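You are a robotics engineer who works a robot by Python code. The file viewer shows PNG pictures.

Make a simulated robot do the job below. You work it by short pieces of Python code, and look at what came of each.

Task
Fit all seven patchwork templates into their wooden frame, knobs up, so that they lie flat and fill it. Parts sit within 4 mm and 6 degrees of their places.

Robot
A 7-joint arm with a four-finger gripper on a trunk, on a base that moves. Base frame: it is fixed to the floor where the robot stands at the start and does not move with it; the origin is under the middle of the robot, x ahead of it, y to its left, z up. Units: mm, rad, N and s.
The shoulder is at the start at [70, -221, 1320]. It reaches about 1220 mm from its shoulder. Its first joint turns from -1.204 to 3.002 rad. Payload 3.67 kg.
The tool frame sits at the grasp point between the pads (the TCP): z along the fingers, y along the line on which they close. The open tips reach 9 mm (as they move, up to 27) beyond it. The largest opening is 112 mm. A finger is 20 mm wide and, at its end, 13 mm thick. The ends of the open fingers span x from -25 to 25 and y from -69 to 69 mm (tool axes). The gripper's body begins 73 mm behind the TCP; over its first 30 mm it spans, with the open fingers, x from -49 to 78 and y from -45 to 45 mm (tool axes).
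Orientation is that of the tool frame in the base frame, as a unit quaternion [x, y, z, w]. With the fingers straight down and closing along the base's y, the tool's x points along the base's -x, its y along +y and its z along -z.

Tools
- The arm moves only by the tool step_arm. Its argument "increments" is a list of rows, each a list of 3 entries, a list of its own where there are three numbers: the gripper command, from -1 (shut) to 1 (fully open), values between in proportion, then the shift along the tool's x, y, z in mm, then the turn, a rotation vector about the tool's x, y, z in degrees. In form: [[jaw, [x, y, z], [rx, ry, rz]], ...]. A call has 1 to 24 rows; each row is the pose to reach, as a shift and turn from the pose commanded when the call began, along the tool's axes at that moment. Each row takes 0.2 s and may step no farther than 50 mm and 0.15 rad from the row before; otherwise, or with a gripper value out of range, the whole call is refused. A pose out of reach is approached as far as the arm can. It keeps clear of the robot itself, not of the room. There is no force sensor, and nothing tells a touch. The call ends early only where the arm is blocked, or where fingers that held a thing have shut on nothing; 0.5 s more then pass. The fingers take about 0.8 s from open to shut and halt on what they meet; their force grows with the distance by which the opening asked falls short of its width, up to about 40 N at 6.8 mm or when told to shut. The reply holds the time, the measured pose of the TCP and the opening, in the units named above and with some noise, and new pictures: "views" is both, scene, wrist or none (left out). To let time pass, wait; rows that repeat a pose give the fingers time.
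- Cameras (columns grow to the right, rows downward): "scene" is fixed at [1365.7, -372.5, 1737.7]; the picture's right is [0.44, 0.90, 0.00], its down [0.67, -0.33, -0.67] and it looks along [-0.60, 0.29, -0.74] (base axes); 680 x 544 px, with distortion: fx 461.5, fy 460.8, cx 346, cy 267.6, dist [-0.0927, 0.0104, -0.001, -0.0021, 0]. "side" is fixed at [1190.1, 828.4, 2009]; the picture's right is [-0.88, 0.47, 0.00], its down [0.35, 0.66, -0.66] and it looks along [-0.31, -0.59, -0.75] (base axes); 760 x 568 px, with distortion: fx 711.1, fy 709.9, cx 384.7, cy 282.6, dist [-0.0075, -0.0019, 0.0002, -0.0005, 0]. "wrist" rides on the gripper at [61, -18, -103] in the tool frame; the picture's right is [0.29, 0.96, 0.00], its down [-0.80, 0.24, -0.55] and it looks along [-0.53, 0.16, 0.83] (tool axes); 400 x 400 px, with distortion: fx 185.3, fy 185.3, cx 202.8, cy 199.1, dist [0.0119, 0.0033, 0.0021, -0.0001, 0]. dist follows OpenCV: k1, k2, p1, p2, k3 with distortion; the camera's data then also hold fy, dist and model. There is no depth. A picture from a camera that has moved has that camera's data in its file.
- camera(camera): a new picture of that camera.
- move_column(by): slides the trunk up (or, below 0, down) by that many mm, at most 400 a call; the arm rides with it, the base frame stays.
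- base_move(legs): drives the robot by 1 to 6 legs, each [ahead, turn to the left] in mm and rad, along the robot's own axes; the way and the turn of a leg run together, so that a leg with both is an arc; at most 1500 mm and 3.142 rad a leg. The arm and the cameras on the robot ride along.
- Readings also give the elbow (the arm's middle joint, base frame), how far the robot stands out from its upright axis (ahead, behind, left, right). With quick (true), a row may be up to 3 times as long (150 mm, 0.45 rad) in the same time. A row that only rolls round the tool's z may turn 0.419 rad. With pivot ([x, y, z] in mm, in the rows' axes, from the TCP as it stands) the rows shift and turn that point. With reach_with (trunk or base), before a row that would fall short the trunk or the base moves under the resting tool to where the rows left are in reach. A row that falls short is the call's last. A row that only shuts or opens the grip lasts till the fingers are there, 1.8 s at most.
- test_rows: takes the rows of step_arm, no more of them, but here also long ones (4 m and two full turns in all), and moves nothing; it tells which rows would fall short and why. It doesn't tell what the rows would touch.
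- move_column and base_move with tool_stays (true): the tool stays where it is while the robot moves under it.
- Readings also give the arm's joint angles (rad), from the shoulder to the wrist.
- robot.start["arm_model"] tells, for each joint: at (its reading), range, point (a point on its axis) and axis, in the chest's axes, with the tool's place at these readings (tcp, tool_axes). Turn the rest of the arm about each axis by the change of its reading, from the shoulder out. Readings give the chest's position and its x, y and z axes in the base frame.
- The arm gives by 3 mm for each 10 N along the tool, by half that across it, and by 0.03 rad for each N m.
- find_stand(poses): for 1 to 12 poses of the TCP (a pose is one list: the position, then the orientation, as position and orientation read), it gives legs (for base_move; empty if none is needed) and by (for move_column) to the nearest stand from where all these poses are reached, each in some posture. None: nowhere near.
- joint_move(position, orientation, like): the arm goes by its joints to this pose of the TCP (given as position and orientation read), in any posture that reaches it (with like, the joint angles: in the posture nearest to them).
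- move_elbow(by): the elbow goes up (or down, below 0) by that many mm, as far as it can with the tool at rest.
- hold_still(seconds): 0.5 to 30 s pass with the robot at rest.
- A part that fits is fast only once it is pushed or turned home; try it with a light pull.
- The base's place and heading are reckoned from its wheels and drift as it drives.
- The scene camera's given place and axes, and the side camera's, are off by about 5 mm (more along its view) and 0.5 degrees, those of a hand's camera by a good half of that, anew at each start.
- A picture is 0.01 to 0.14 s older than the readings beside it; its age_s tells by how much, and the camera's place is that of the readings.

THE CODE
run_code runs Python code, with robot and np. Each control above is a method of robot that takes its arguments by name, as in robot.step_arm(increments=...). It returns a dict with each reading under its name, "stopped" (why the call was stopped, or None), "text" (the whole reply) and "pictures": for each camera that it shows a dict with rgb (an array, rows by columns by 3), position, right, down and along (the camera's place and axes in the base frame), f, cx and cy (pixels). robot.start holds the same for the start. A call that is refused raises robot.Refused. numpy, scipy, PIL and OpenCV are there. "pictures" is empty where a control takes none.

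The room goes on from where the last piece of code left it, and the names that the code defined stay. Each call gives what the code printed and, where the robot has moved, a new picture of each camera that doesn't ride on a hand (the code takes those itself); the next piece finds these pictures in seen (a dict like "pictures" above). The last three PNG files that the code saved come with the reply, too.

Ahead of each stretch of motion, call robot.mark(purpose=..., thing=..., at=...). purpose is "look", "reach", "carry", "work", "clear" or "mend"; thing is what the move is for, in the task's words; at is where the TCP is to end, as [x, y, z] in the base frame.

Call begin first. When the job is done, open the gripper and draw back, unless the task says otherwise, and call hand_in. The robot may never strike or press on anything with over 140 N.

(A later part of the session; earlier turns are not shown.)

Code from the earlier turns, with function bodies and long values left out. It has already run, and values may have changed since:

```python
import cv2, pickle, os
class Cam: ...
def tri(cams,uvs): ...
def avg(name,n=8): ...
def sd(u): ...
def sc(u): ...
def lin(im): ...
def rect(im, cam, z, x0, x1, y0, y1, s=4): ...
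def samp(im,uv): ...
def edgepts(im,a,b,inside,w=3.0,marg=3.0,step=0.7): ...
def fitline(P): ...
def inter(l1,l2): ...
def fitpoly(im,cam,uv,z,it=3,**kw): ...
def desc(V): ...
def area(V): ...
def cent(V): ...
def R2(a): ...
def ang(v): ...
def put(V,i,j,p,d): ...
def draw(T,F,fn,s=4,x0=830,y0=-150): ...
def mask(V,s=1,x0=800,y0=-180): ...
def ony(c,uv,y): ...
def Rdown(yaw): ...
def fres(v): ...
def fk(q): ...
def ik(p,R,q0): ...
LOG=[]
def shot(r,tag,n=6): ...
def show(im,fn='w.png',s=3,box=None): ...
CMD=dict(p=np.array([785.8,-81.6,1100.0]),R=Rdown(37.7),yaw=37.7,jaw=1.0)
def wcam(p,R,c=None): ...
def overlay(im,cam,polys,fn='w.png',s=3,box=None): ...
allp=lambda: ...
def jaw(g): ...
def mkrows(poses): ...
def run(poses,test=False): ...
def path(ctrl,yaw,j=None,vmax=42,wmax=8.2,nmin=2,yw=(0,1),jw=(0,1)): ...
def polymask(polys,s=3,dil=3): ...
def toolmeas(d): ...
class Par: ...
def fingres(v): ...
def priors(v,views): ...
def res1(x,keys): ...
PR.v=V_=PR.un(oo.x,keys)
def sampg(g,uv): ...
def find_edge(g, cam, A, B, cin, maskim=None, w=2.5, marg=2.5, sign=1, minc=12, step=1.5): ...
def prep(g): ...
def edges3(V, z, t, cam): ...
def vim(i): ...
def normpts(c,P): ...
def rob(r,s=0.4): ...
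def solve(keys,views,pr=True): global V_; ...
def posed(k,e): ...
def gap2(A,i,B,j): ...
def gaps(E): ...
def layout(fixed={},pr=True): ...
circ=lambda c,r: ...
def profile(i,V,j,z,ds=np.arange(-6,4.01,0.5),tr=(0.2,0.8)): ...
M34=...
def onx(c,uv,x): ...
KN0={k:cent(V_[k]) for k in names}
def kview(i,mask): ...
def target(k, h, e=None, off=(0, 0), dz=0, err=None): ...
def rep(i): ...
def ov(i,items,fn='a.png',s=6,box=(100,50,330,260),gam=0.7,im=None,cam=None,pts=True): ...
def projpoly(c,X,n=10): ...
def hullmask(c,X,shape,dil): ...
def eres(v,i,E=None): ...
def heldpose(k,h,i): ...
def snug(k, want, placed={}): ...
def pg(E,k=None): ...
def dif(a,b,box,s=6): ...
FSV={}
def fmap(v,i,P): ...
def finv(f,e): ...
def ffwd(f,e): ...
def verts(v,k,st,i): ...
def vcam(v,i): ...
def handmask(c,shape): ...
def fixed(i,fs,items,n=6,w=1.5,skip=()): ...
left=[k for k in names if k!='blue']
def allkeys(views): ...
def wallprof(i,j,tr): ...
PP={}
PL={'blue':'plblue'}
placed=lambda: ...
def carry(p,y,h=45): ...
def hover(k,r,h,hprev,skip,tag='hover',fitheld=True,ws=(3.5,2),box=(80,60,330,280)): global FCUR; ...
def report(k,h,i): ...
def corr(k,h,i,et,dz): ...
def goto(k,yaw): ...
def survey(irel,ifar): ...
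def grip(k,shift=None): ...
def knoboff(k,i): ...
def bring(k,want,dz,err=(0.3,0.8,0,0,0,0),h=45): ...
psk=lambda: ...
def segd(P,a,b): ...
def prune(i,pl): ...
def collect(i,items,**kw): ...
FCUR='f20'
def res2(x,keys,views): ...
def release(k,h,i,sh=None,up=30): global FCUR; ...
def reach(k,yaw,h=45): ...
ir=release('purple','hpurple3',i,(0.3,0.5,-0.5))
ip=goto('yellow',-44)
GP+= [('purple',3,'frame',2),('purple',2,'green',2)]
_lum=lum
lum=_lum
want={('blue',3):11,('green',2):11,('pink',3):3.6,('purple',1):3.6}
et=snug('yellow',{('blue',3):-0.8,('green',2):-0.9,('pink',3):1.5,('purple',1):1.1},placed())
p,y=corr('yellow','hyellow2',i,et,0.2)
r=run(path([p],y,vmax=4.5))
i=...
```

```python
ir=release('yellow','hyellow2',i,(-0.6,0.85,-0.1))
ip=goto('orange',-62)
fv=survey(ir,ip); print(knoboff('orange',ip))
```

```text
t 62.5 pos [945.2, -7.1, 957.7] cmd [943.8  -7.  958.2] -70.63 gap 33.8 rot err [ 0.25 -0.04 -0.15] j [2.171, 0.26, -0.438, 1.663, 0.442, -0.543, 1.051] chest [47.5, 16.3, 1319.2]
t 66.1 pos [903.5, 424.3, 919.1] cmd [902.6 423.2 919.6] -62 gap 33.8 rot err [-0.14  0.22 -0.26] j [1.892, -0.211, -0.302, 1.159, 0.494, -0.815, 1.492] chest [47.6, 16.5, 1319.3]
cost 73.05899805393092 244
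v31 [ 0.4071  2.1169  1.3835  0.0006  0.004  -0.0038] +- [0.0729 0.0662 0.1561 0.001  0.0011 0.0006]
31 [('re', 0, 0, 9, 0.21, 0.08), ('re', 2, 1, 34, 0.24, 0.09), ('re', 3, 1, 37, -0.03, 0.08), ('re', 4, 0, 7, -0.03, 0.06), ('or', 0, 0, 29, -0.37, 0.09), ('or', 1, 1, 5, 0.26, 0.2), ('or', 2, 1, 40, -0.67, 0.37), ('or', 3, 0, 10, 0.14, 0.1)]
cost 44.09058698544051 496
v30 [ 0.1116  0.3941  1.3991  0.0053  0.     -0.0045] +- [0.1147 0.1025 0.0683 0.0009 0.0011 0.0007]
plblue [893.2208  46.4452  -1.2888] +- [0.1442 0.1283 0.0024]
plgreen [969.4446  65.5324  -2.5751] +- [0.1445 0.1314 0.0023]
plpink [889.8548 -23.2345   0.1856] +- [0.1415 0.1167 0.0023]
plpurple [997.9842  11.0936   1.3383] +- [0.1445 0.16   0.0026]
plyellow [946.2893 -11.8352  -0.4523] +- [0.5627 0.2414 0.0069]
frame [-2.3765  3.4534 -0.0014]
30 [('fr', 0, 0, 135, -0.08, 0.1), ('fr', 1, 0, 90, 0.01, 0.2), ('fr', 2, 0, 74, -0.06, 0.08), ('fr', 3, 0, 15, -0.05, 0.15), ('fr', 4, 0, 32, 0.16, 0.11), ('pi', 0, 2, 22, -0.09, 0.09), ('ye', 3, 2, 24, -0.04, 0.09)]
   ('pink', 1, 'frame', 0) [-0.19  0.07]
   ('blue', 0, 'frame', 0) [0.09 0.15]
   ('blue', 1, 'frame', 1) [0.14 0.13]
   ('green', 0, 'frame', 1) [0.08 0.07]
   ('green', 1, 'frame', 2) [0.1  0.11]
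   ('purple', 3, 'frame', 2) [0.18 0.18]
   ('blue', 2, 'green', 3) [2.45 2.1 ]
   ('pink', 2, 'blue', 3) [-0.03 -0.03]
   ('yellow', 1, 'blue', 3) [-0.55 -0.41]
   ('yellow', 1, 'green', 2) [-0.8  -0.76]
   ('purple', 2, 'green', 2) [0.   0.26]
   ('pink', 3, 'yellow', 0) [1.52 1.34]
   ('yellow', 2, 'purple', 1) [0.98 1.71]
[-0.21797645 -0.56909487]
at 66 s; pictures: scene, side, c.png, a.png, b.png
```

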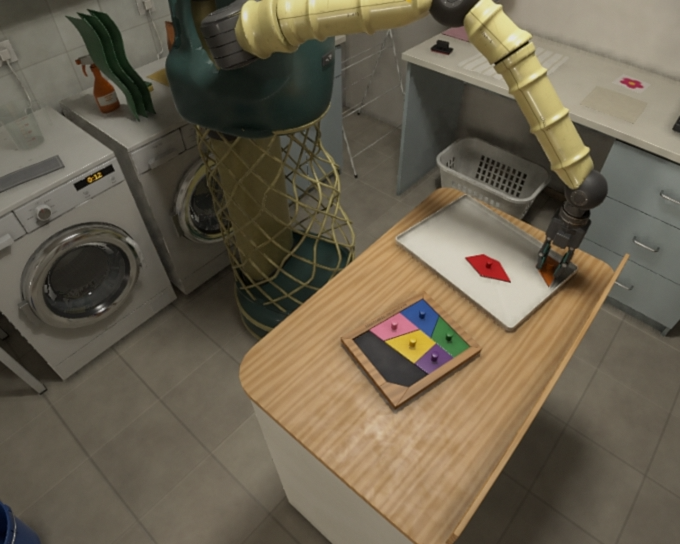

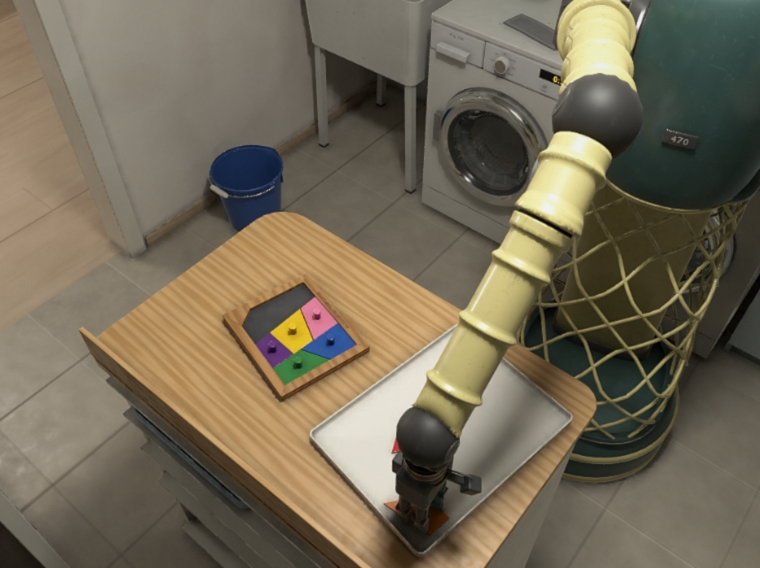

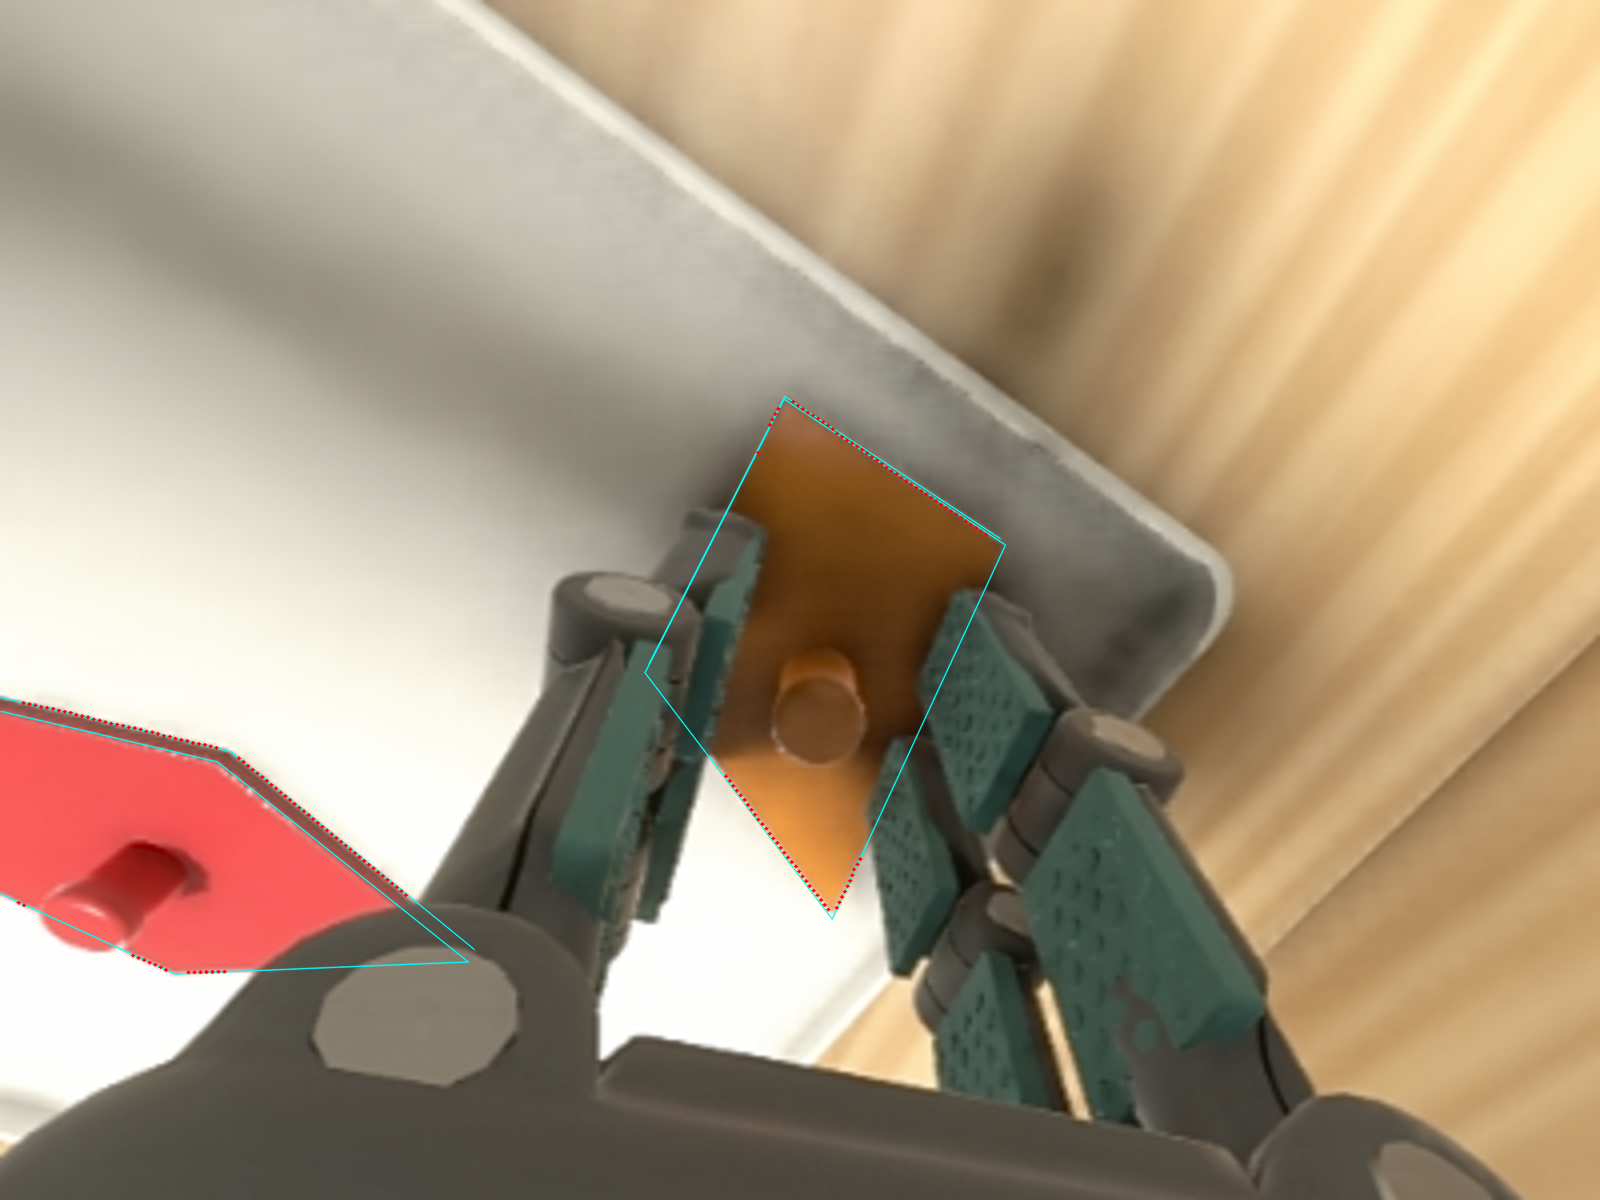

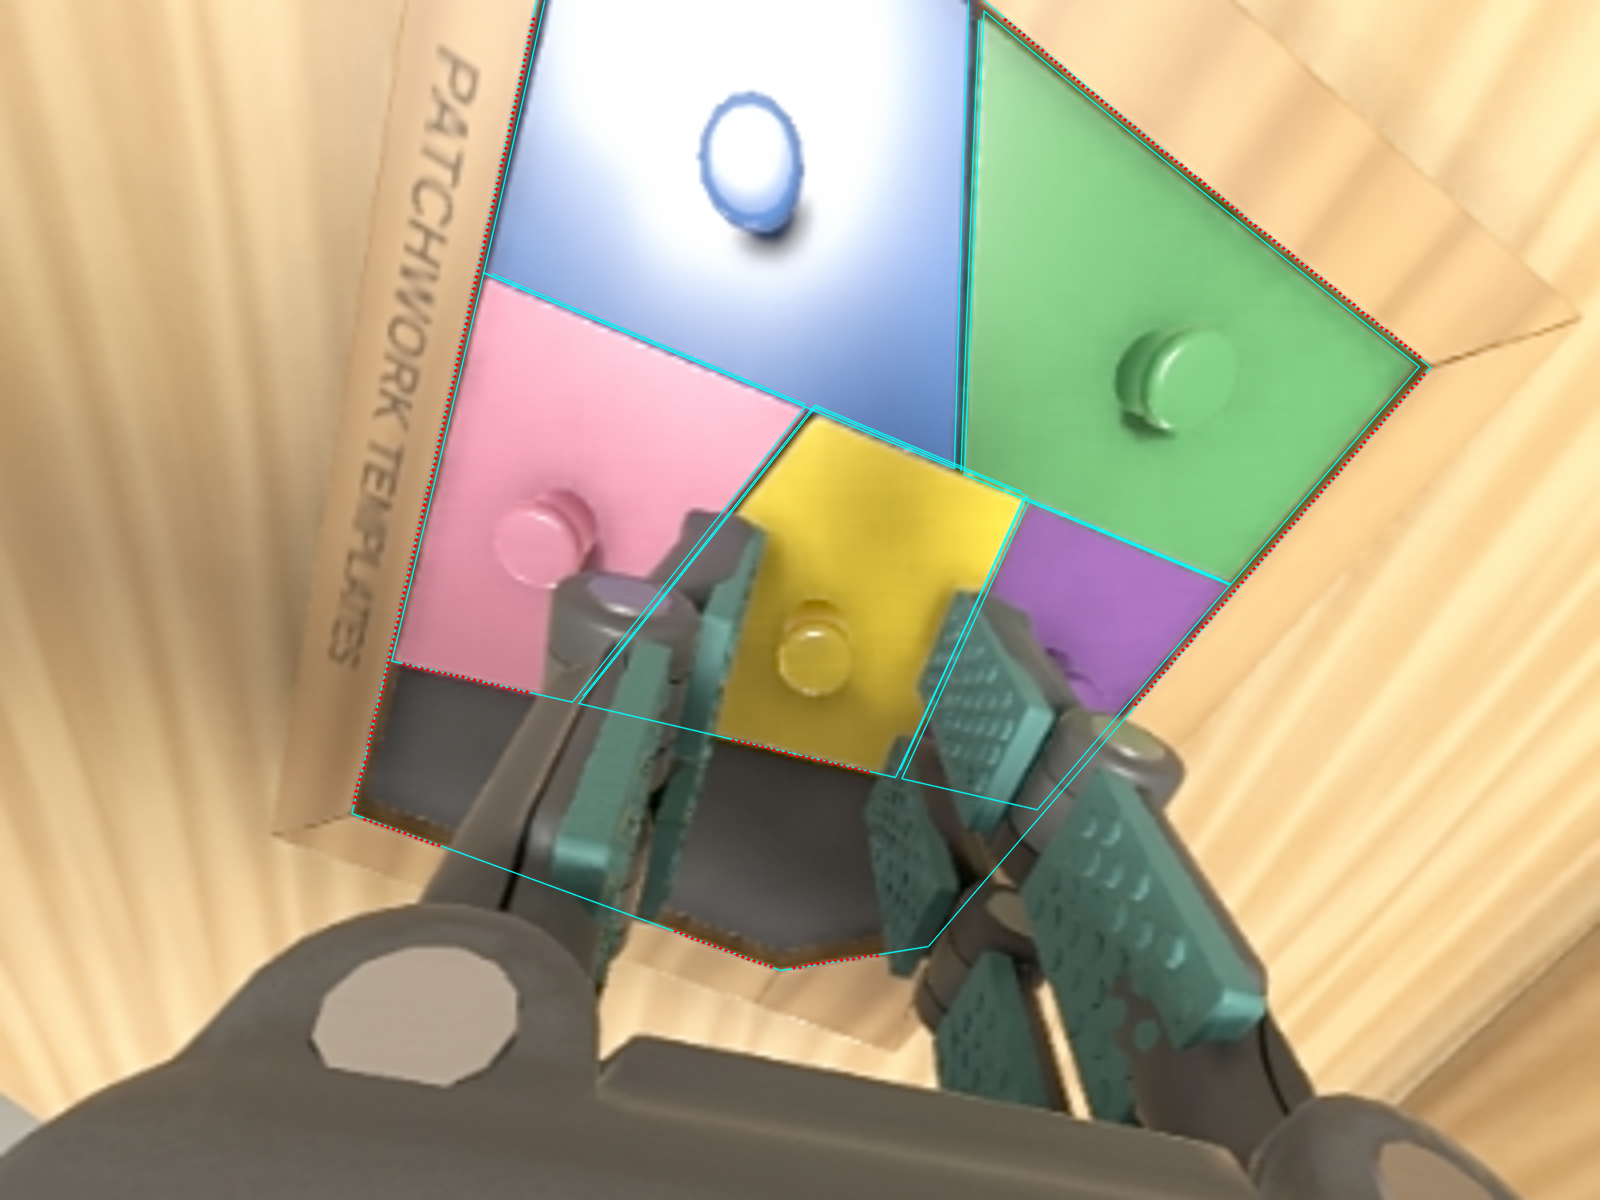

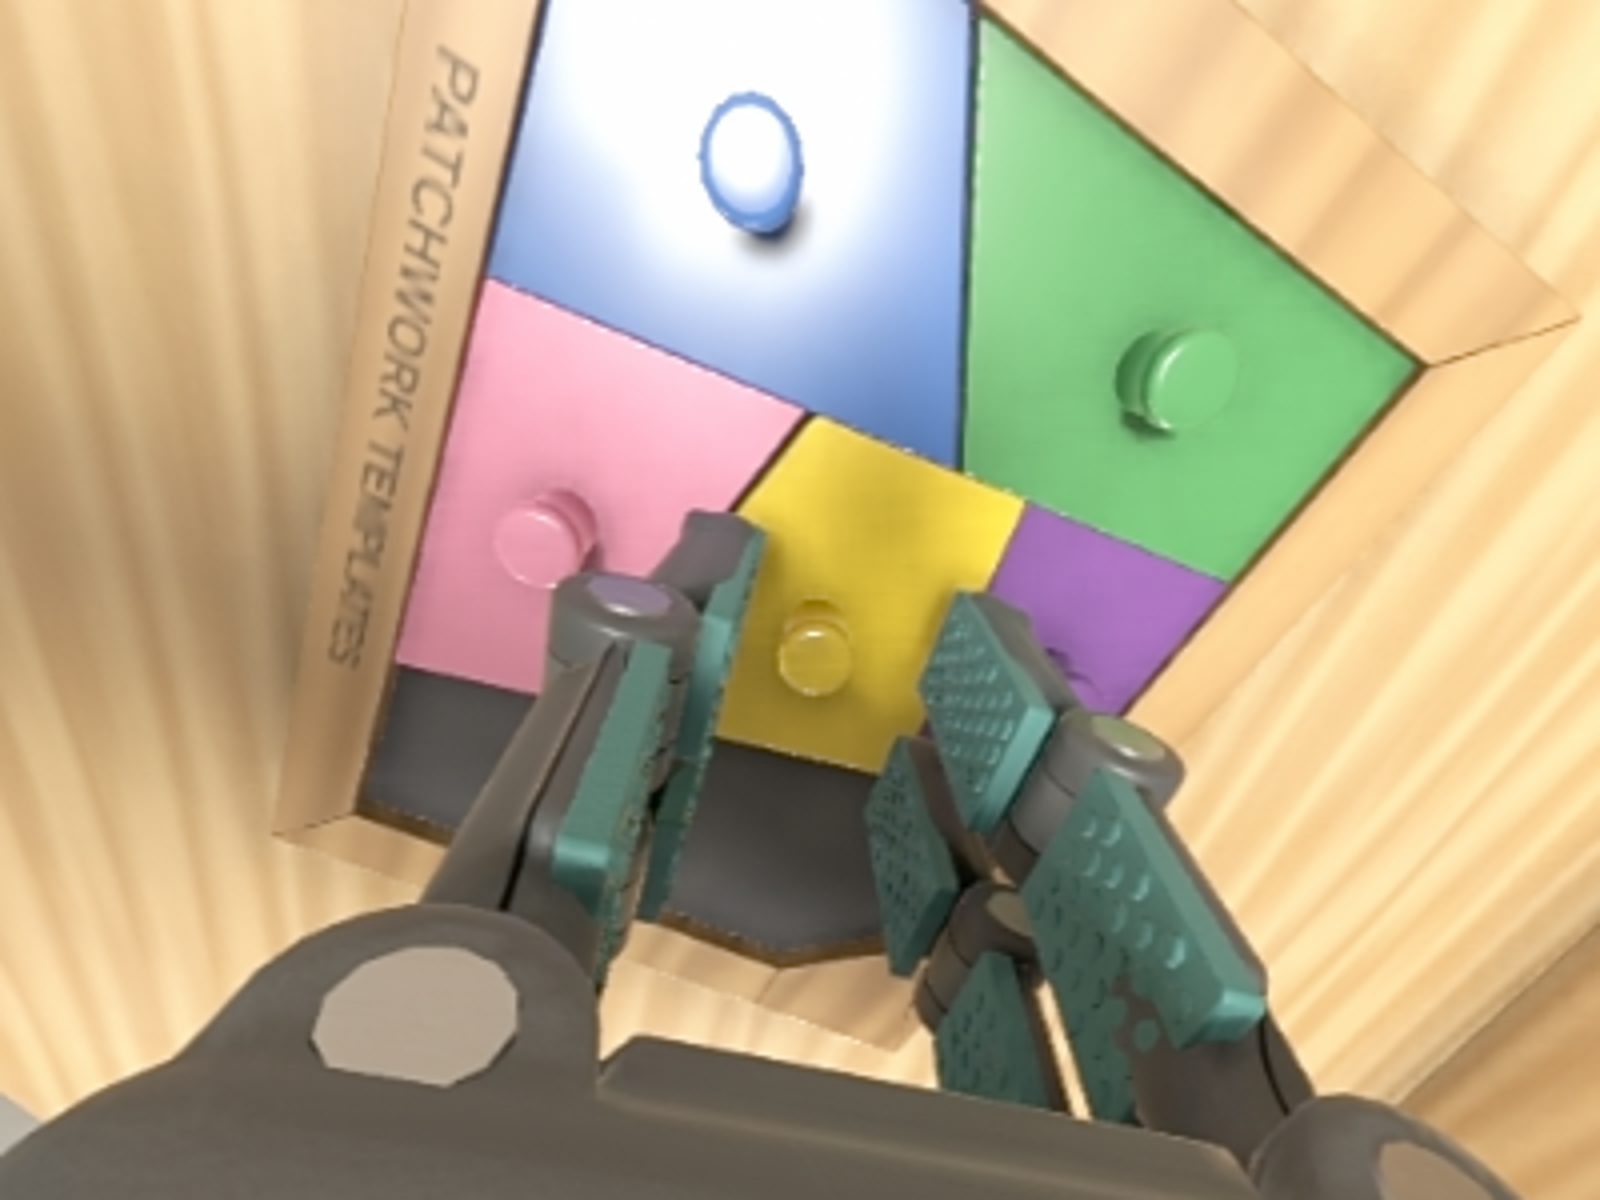

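```python
GP+=[('yellow',1,'green',2)]
i=grip('orange')
assert 9.5<LOG[i]['gap']<13
os.replace('a.png','c.png')
pg({**placed(),'orange':snug('orange',{('frame',4):0.1,('frame',0):0.1},placed())},'orange')
want={('frame',4):3.2,('frame',0):6}
V_['horange'][2]=-32.4
r=bring('orange',want,5.6,err=(0.2,0.2,0,0,0,0))
i,it=hover('orange',r,'horange2','horange',psk(),ws=(3.5,2.5,1.5))
```

```text
t 66.6 pos [903.9, 424.1, 918.7] cmd [902.6 423.2 919.6] -62 gap 10.6 rot err [-0.14  0.22 -0.26] j [1.892, -0.211, -0.302, 1.157, 0.494, -0.815, 1.492] chest [47.7, 16.6, 1319.2]
cost 54.647780719531355 240
v32 [ 0.3631  0.584  -0.0445  0.0006  0.0035 -0.0038] +- [0.2286 0.2461 0.2844 0.0011 0.0012 0.0012]
horange [  1.121    0.6425 -32.1465   0.002    0.0023   1.0716] +- [0.0757 0.0722 0.3118 0.0053 0.0036 0.0027]
32 [('or', 0, 0, 7, -0.14, 0.04), ('or', 1, 1, 24, 0.02, 0.46), ('or', 2, 1, 41, -0.13, 0.46), ('re', 0, 0, 8, 0.07, 0.1), ('re', 2, 1, 35, 0.11, 0.09), ('re', 3, 1, 37, -0.03, 0.08), ('re', 4, 0, 7, 0.17, 0.17)]
turn in grip -0.6024024680006406
   ('orange', 1, 'frame', 4) [0.05 0.15]
   ('orange', 2, 'frame', 0) [0.16 0.04]
   ('pink', 0, 'orange', 3) [2.52 2.04]
   ('yellow', 3, 'orange', 3) [2.87 2.58]
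[914.51734169 -82.48525875 933.9608051 ] 22.5496980493877 19
t 71.4 pos [913.8, -81.4, 933.3] cmd [914.5 -82.5 934. ] 22.55 gap 10.6 rot err [ 0.09  0.13 -0.29] j [2.29, 0.565, -0.311, 1.752, -0.257, -0.426, -0.126] chest [48.2, 16.2, 1319.2]
cost 40.4123044516744 343
v33 [-0.0448  1.1478 -0.286   0.0017  0.0011 -0.0065] +- [0.0626 0.0691 0.2139 0.0012 0.0012 0.0008]
horange2 [  0.8548   0.2272 -32.5142   0.0023   0.007    1.0542] +- [0.0575 0.0666 0.1465 0.004  0.0037 0.0021]
frame [-2.3439  3.4404 -0.0008]
33 [('or', 0, 2, 8, -0.12, 0.06), ('or', 1, 2, 37, 0.03, 0.24), ('or', 2, 2, 42, -0.09, 0.27), ('fr', 0, 1, 44, -0.0, 0.06), ('fr', 1, 0, 42, -0.01, 0.08), ('fr', 4, 0, 79, 0.04, 0.12), ('pu', 0, 2, 12, -0.07, 0.05)]
held in frame [917.55 -84.21] 82.63 dz [4.84 5.01 5.46 5.55]
   ('orange', 1, 'frame', 4) [3.37 4.8 ]
   ('orange', 2, 'frame', 0) [4.99 5.96]
   ('pink', 0, 'orange', 3) [ 0.12 -1.14]
   ('yellow', 3, 'orange', 3) [1.93 0.22]
at 71 s; pictures: scene, side, c.png, a.png, b.png
```

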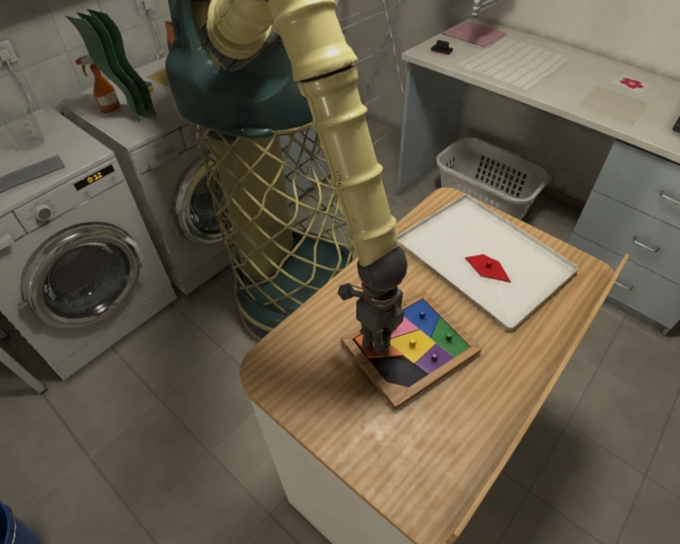

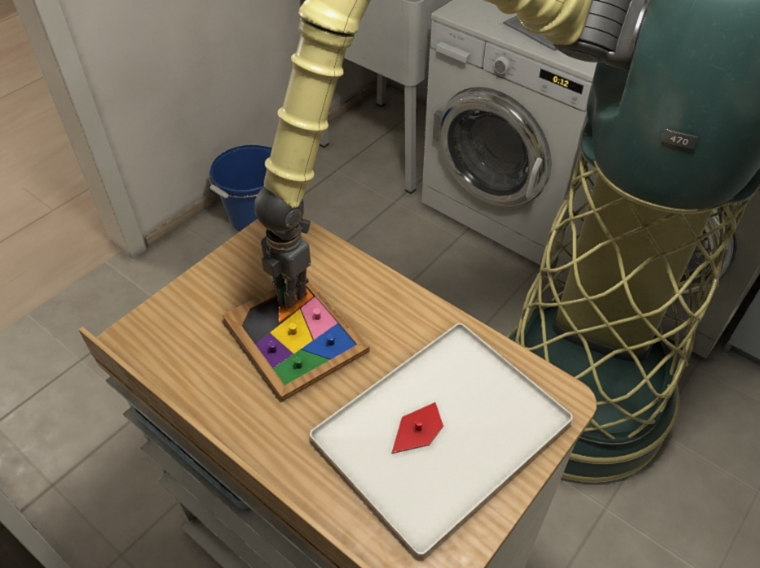

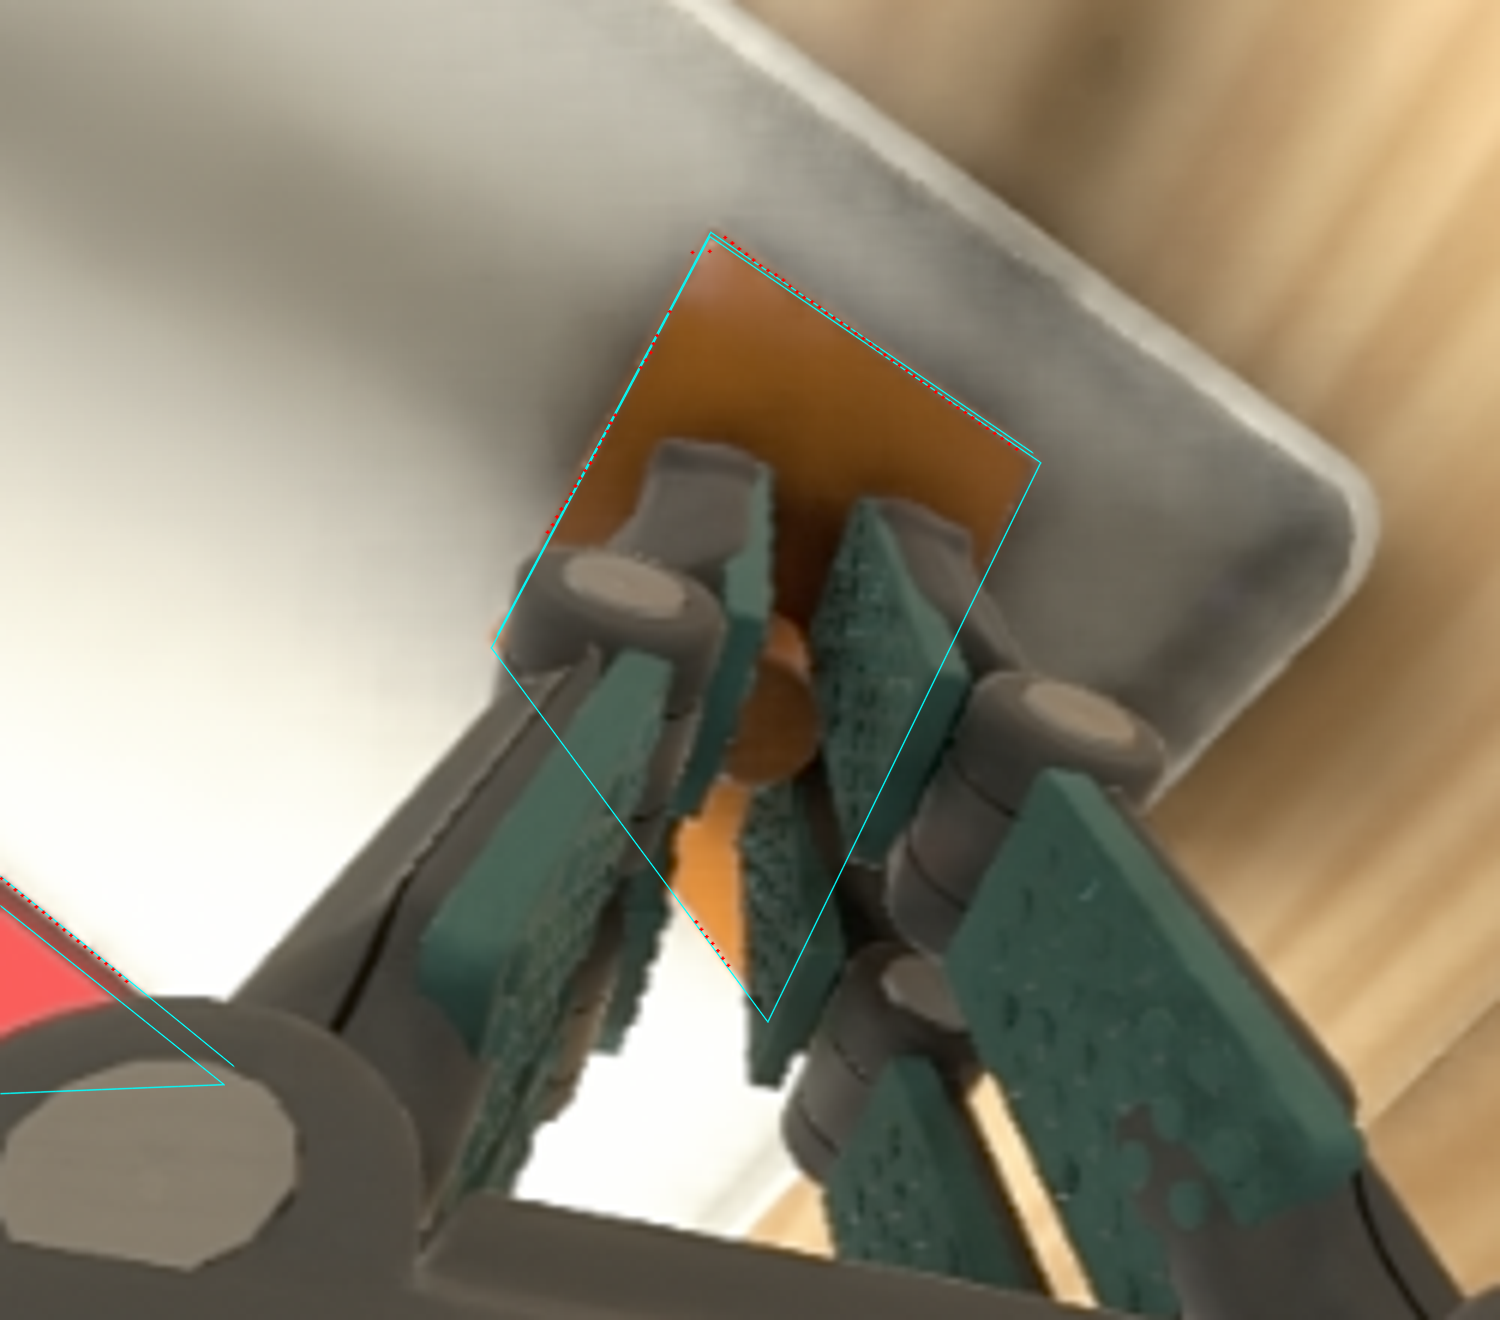

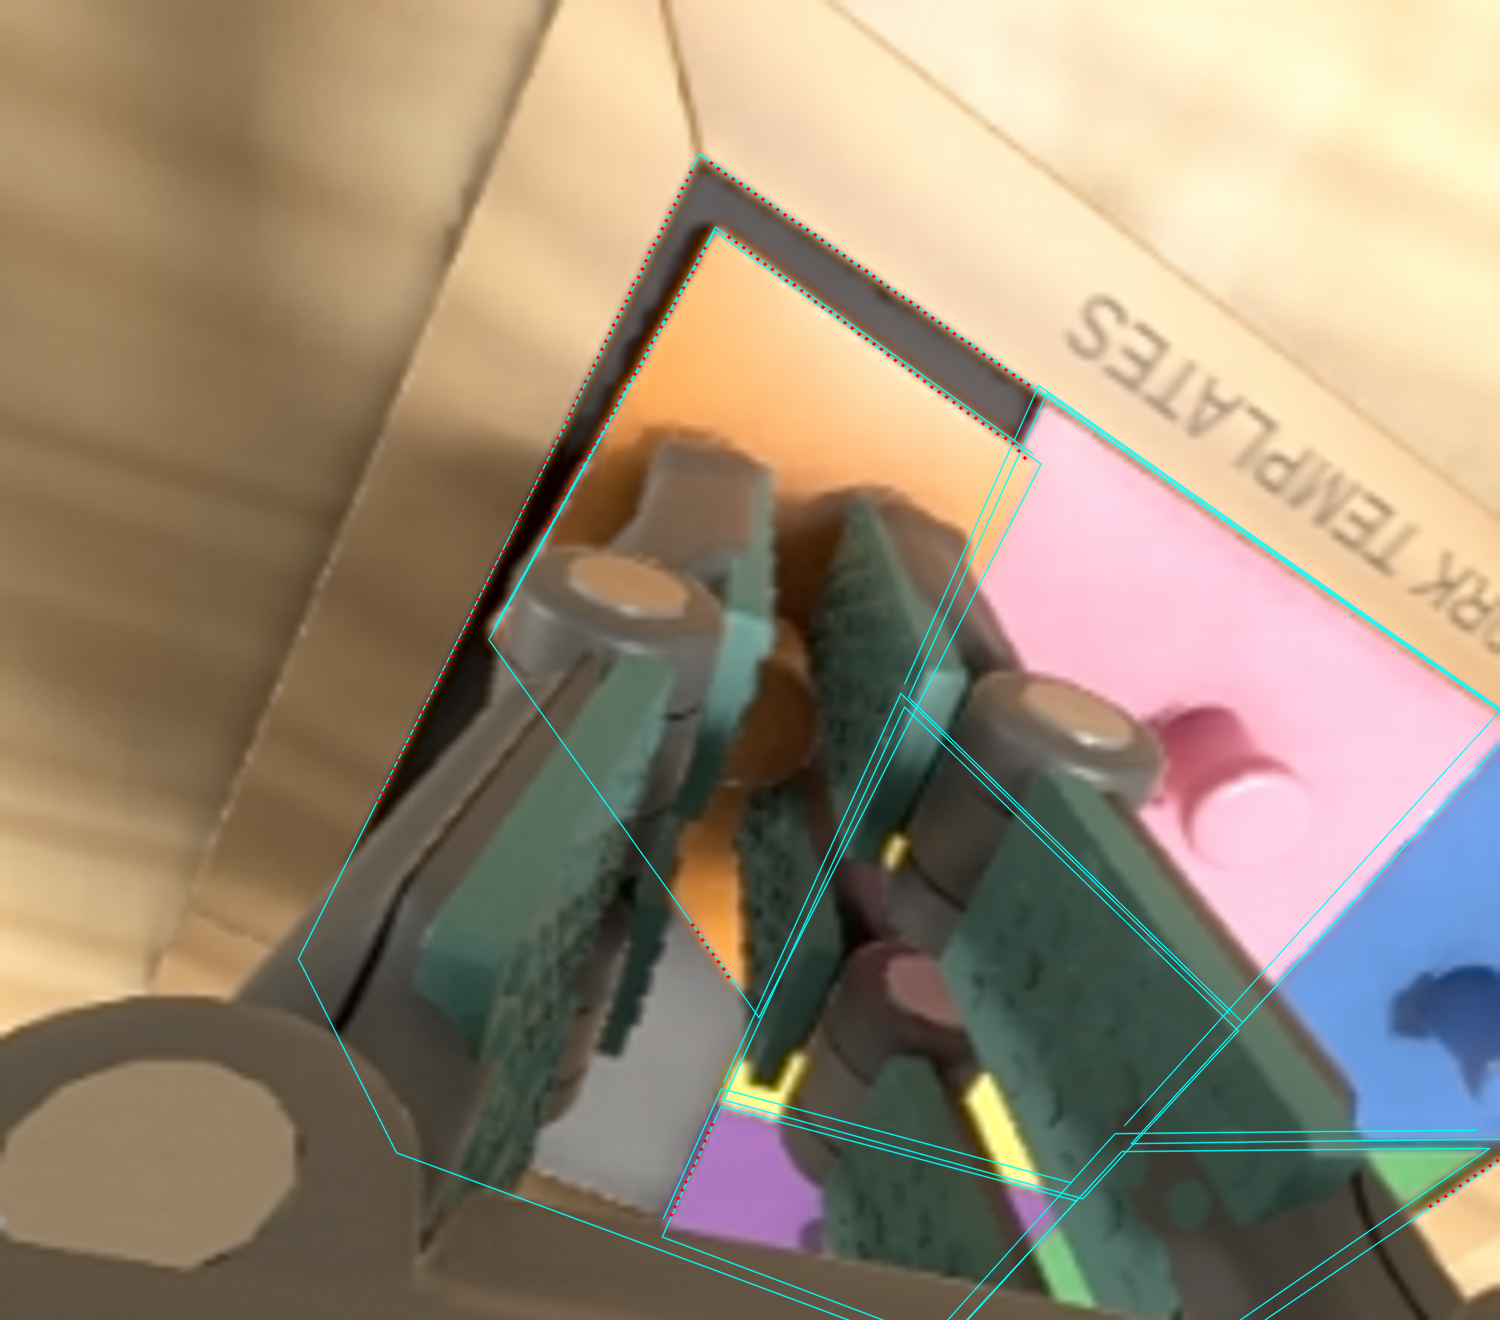

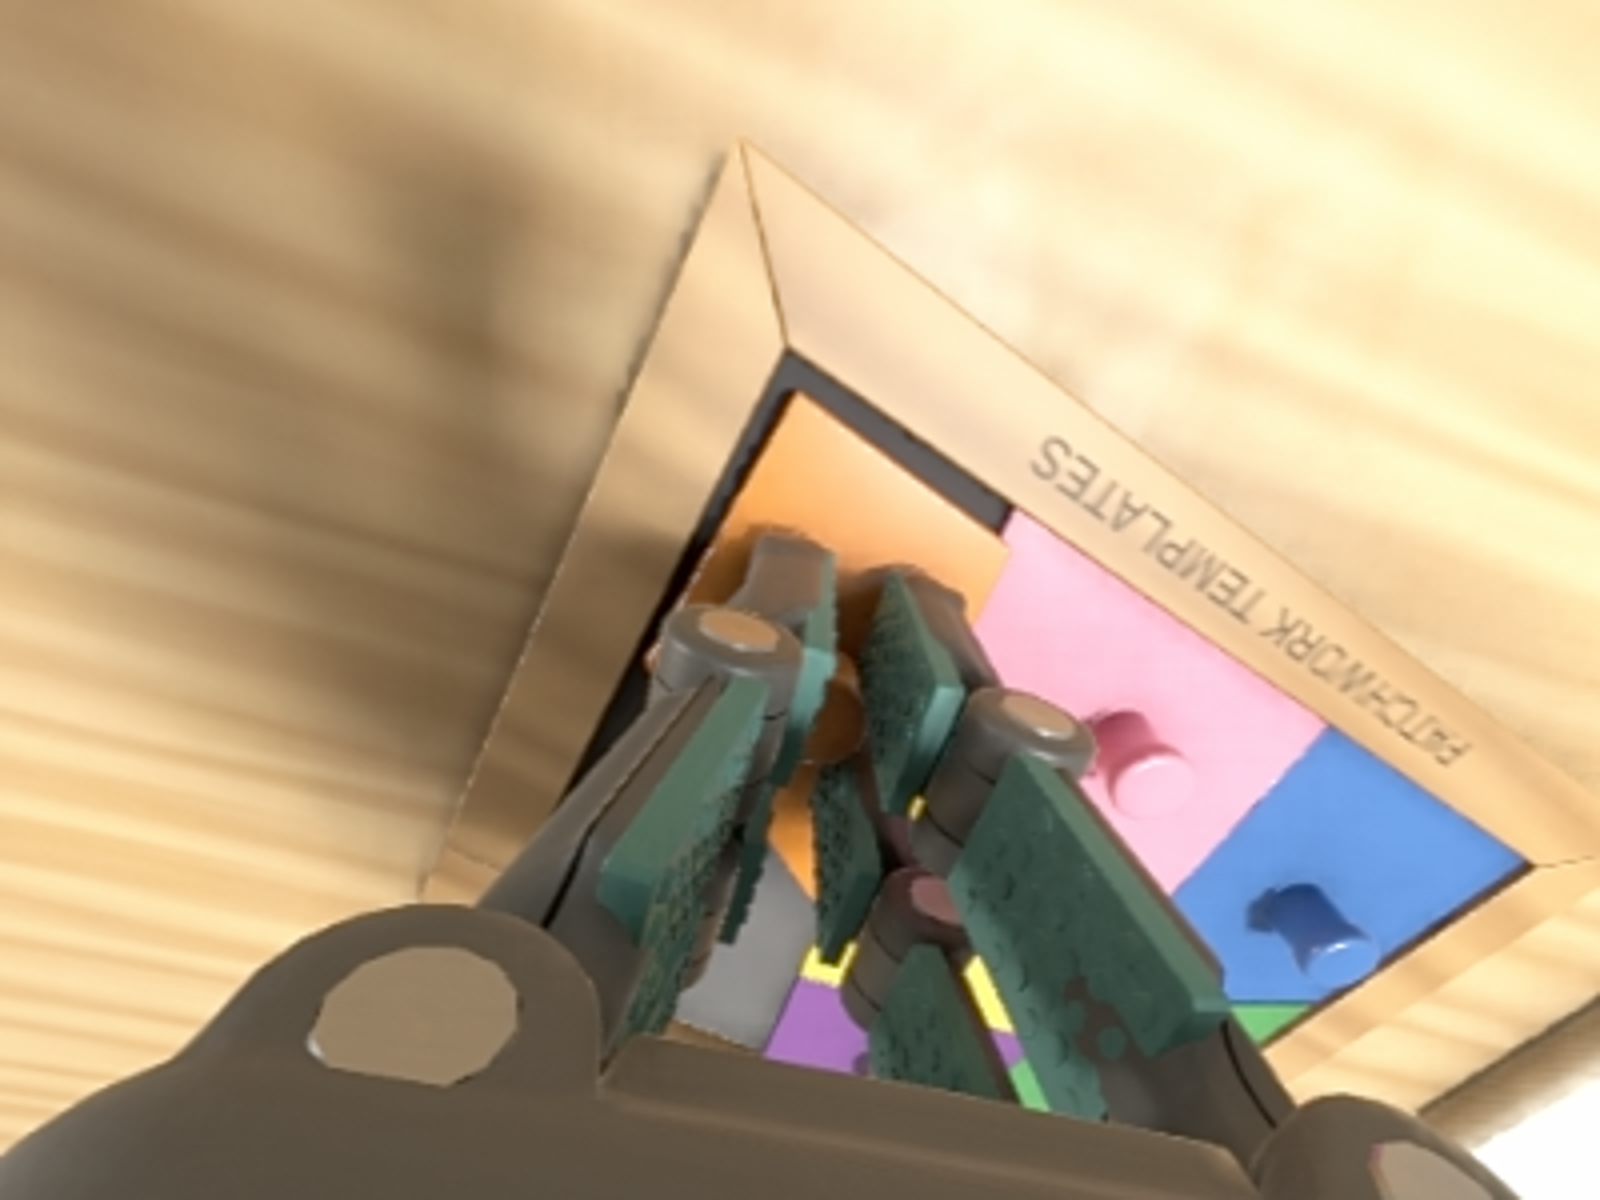

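```python
rows=[]
for g4,g0,dz in [(1.2,4.5,5.2),(-0.3,3.5,5.0),(-0.4,2.0,3.0),(-0.4,0.3,1.0),(-0.4,-0.5,0.1)]:
    p,y=corr('orange','horange2',i,snug('orange',{('frame',4):g4,('frame',0):g0},placed()),dz); rows.append((p,y,-1.0)); print(p-CMD['p'],y-CMD['yaw'])
r=run(rows)
i,it=hover('orange',r,'horange2','horange2',psk()+[('orange',1),('orange',2),('orange',3)],tag='set',fitheld=False,ws=(3,1.5))
```

```text
[-0.76987753 -2.72881589 -0.01523634] 1.402664329547413
[-1.55272521 -4.3517248  -0.21523634] 1.4034930180604732
[-3.02456892 -4.6568666  -2.21523634] 1.4037451978337963
[-4.70843342 -4.89052596 -4.21523634] 1.4037226168898016
[-5.50078466 -5.00029068 -5.11523634] 1.4026940746287195
t 72.8 pos [910.6, -86.0, 929.5] cmd [909.  -87.5 928.8] 23.95 gap 10.6 rot err [ 0.22  0.05 -0.05] j [2.292, 0.576, -0.312, 1.763, -0.272, -0.412, -0.148] chest [48.2, 16.4, 1319.3]
cost 30.09502656006414 134
v34 [ 0.9347  1.679   0.7447  0.004   0.0004 -0.0004] +- [0.4044 0.0983 0.2224 0.0012 0.0013 0.0011]
frame [-2.3834  3.4458  0.    ]
34 [('or', 0, 2, 8, -0.07, 0.05), ('fr', 1, 0, 33, -0.02, 0.06), ('fr', 4, 1, 9, 0.04, 0.07), ('pu', 0, 2, 7, -0.13, 0.03), ('ye', 3, 2, 4, 0.15, 0.07)]
held in frame [913.01 -88.57] 84.33 dz [0.89 0.87 1.27 1.46]
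   ('orange', 1, 'frame', 4) [ 0.15 -0.04]
   ('orange', 2, 'frame', 0) [0.75 0.4 ]
   ('pink', 0, 'orange', 3) [2.57 2.31]
   ('yellow', 3, 'orange', 3) [2.65 2.62]
at 73 s; pictures: scene, side, a.png, b.png
```

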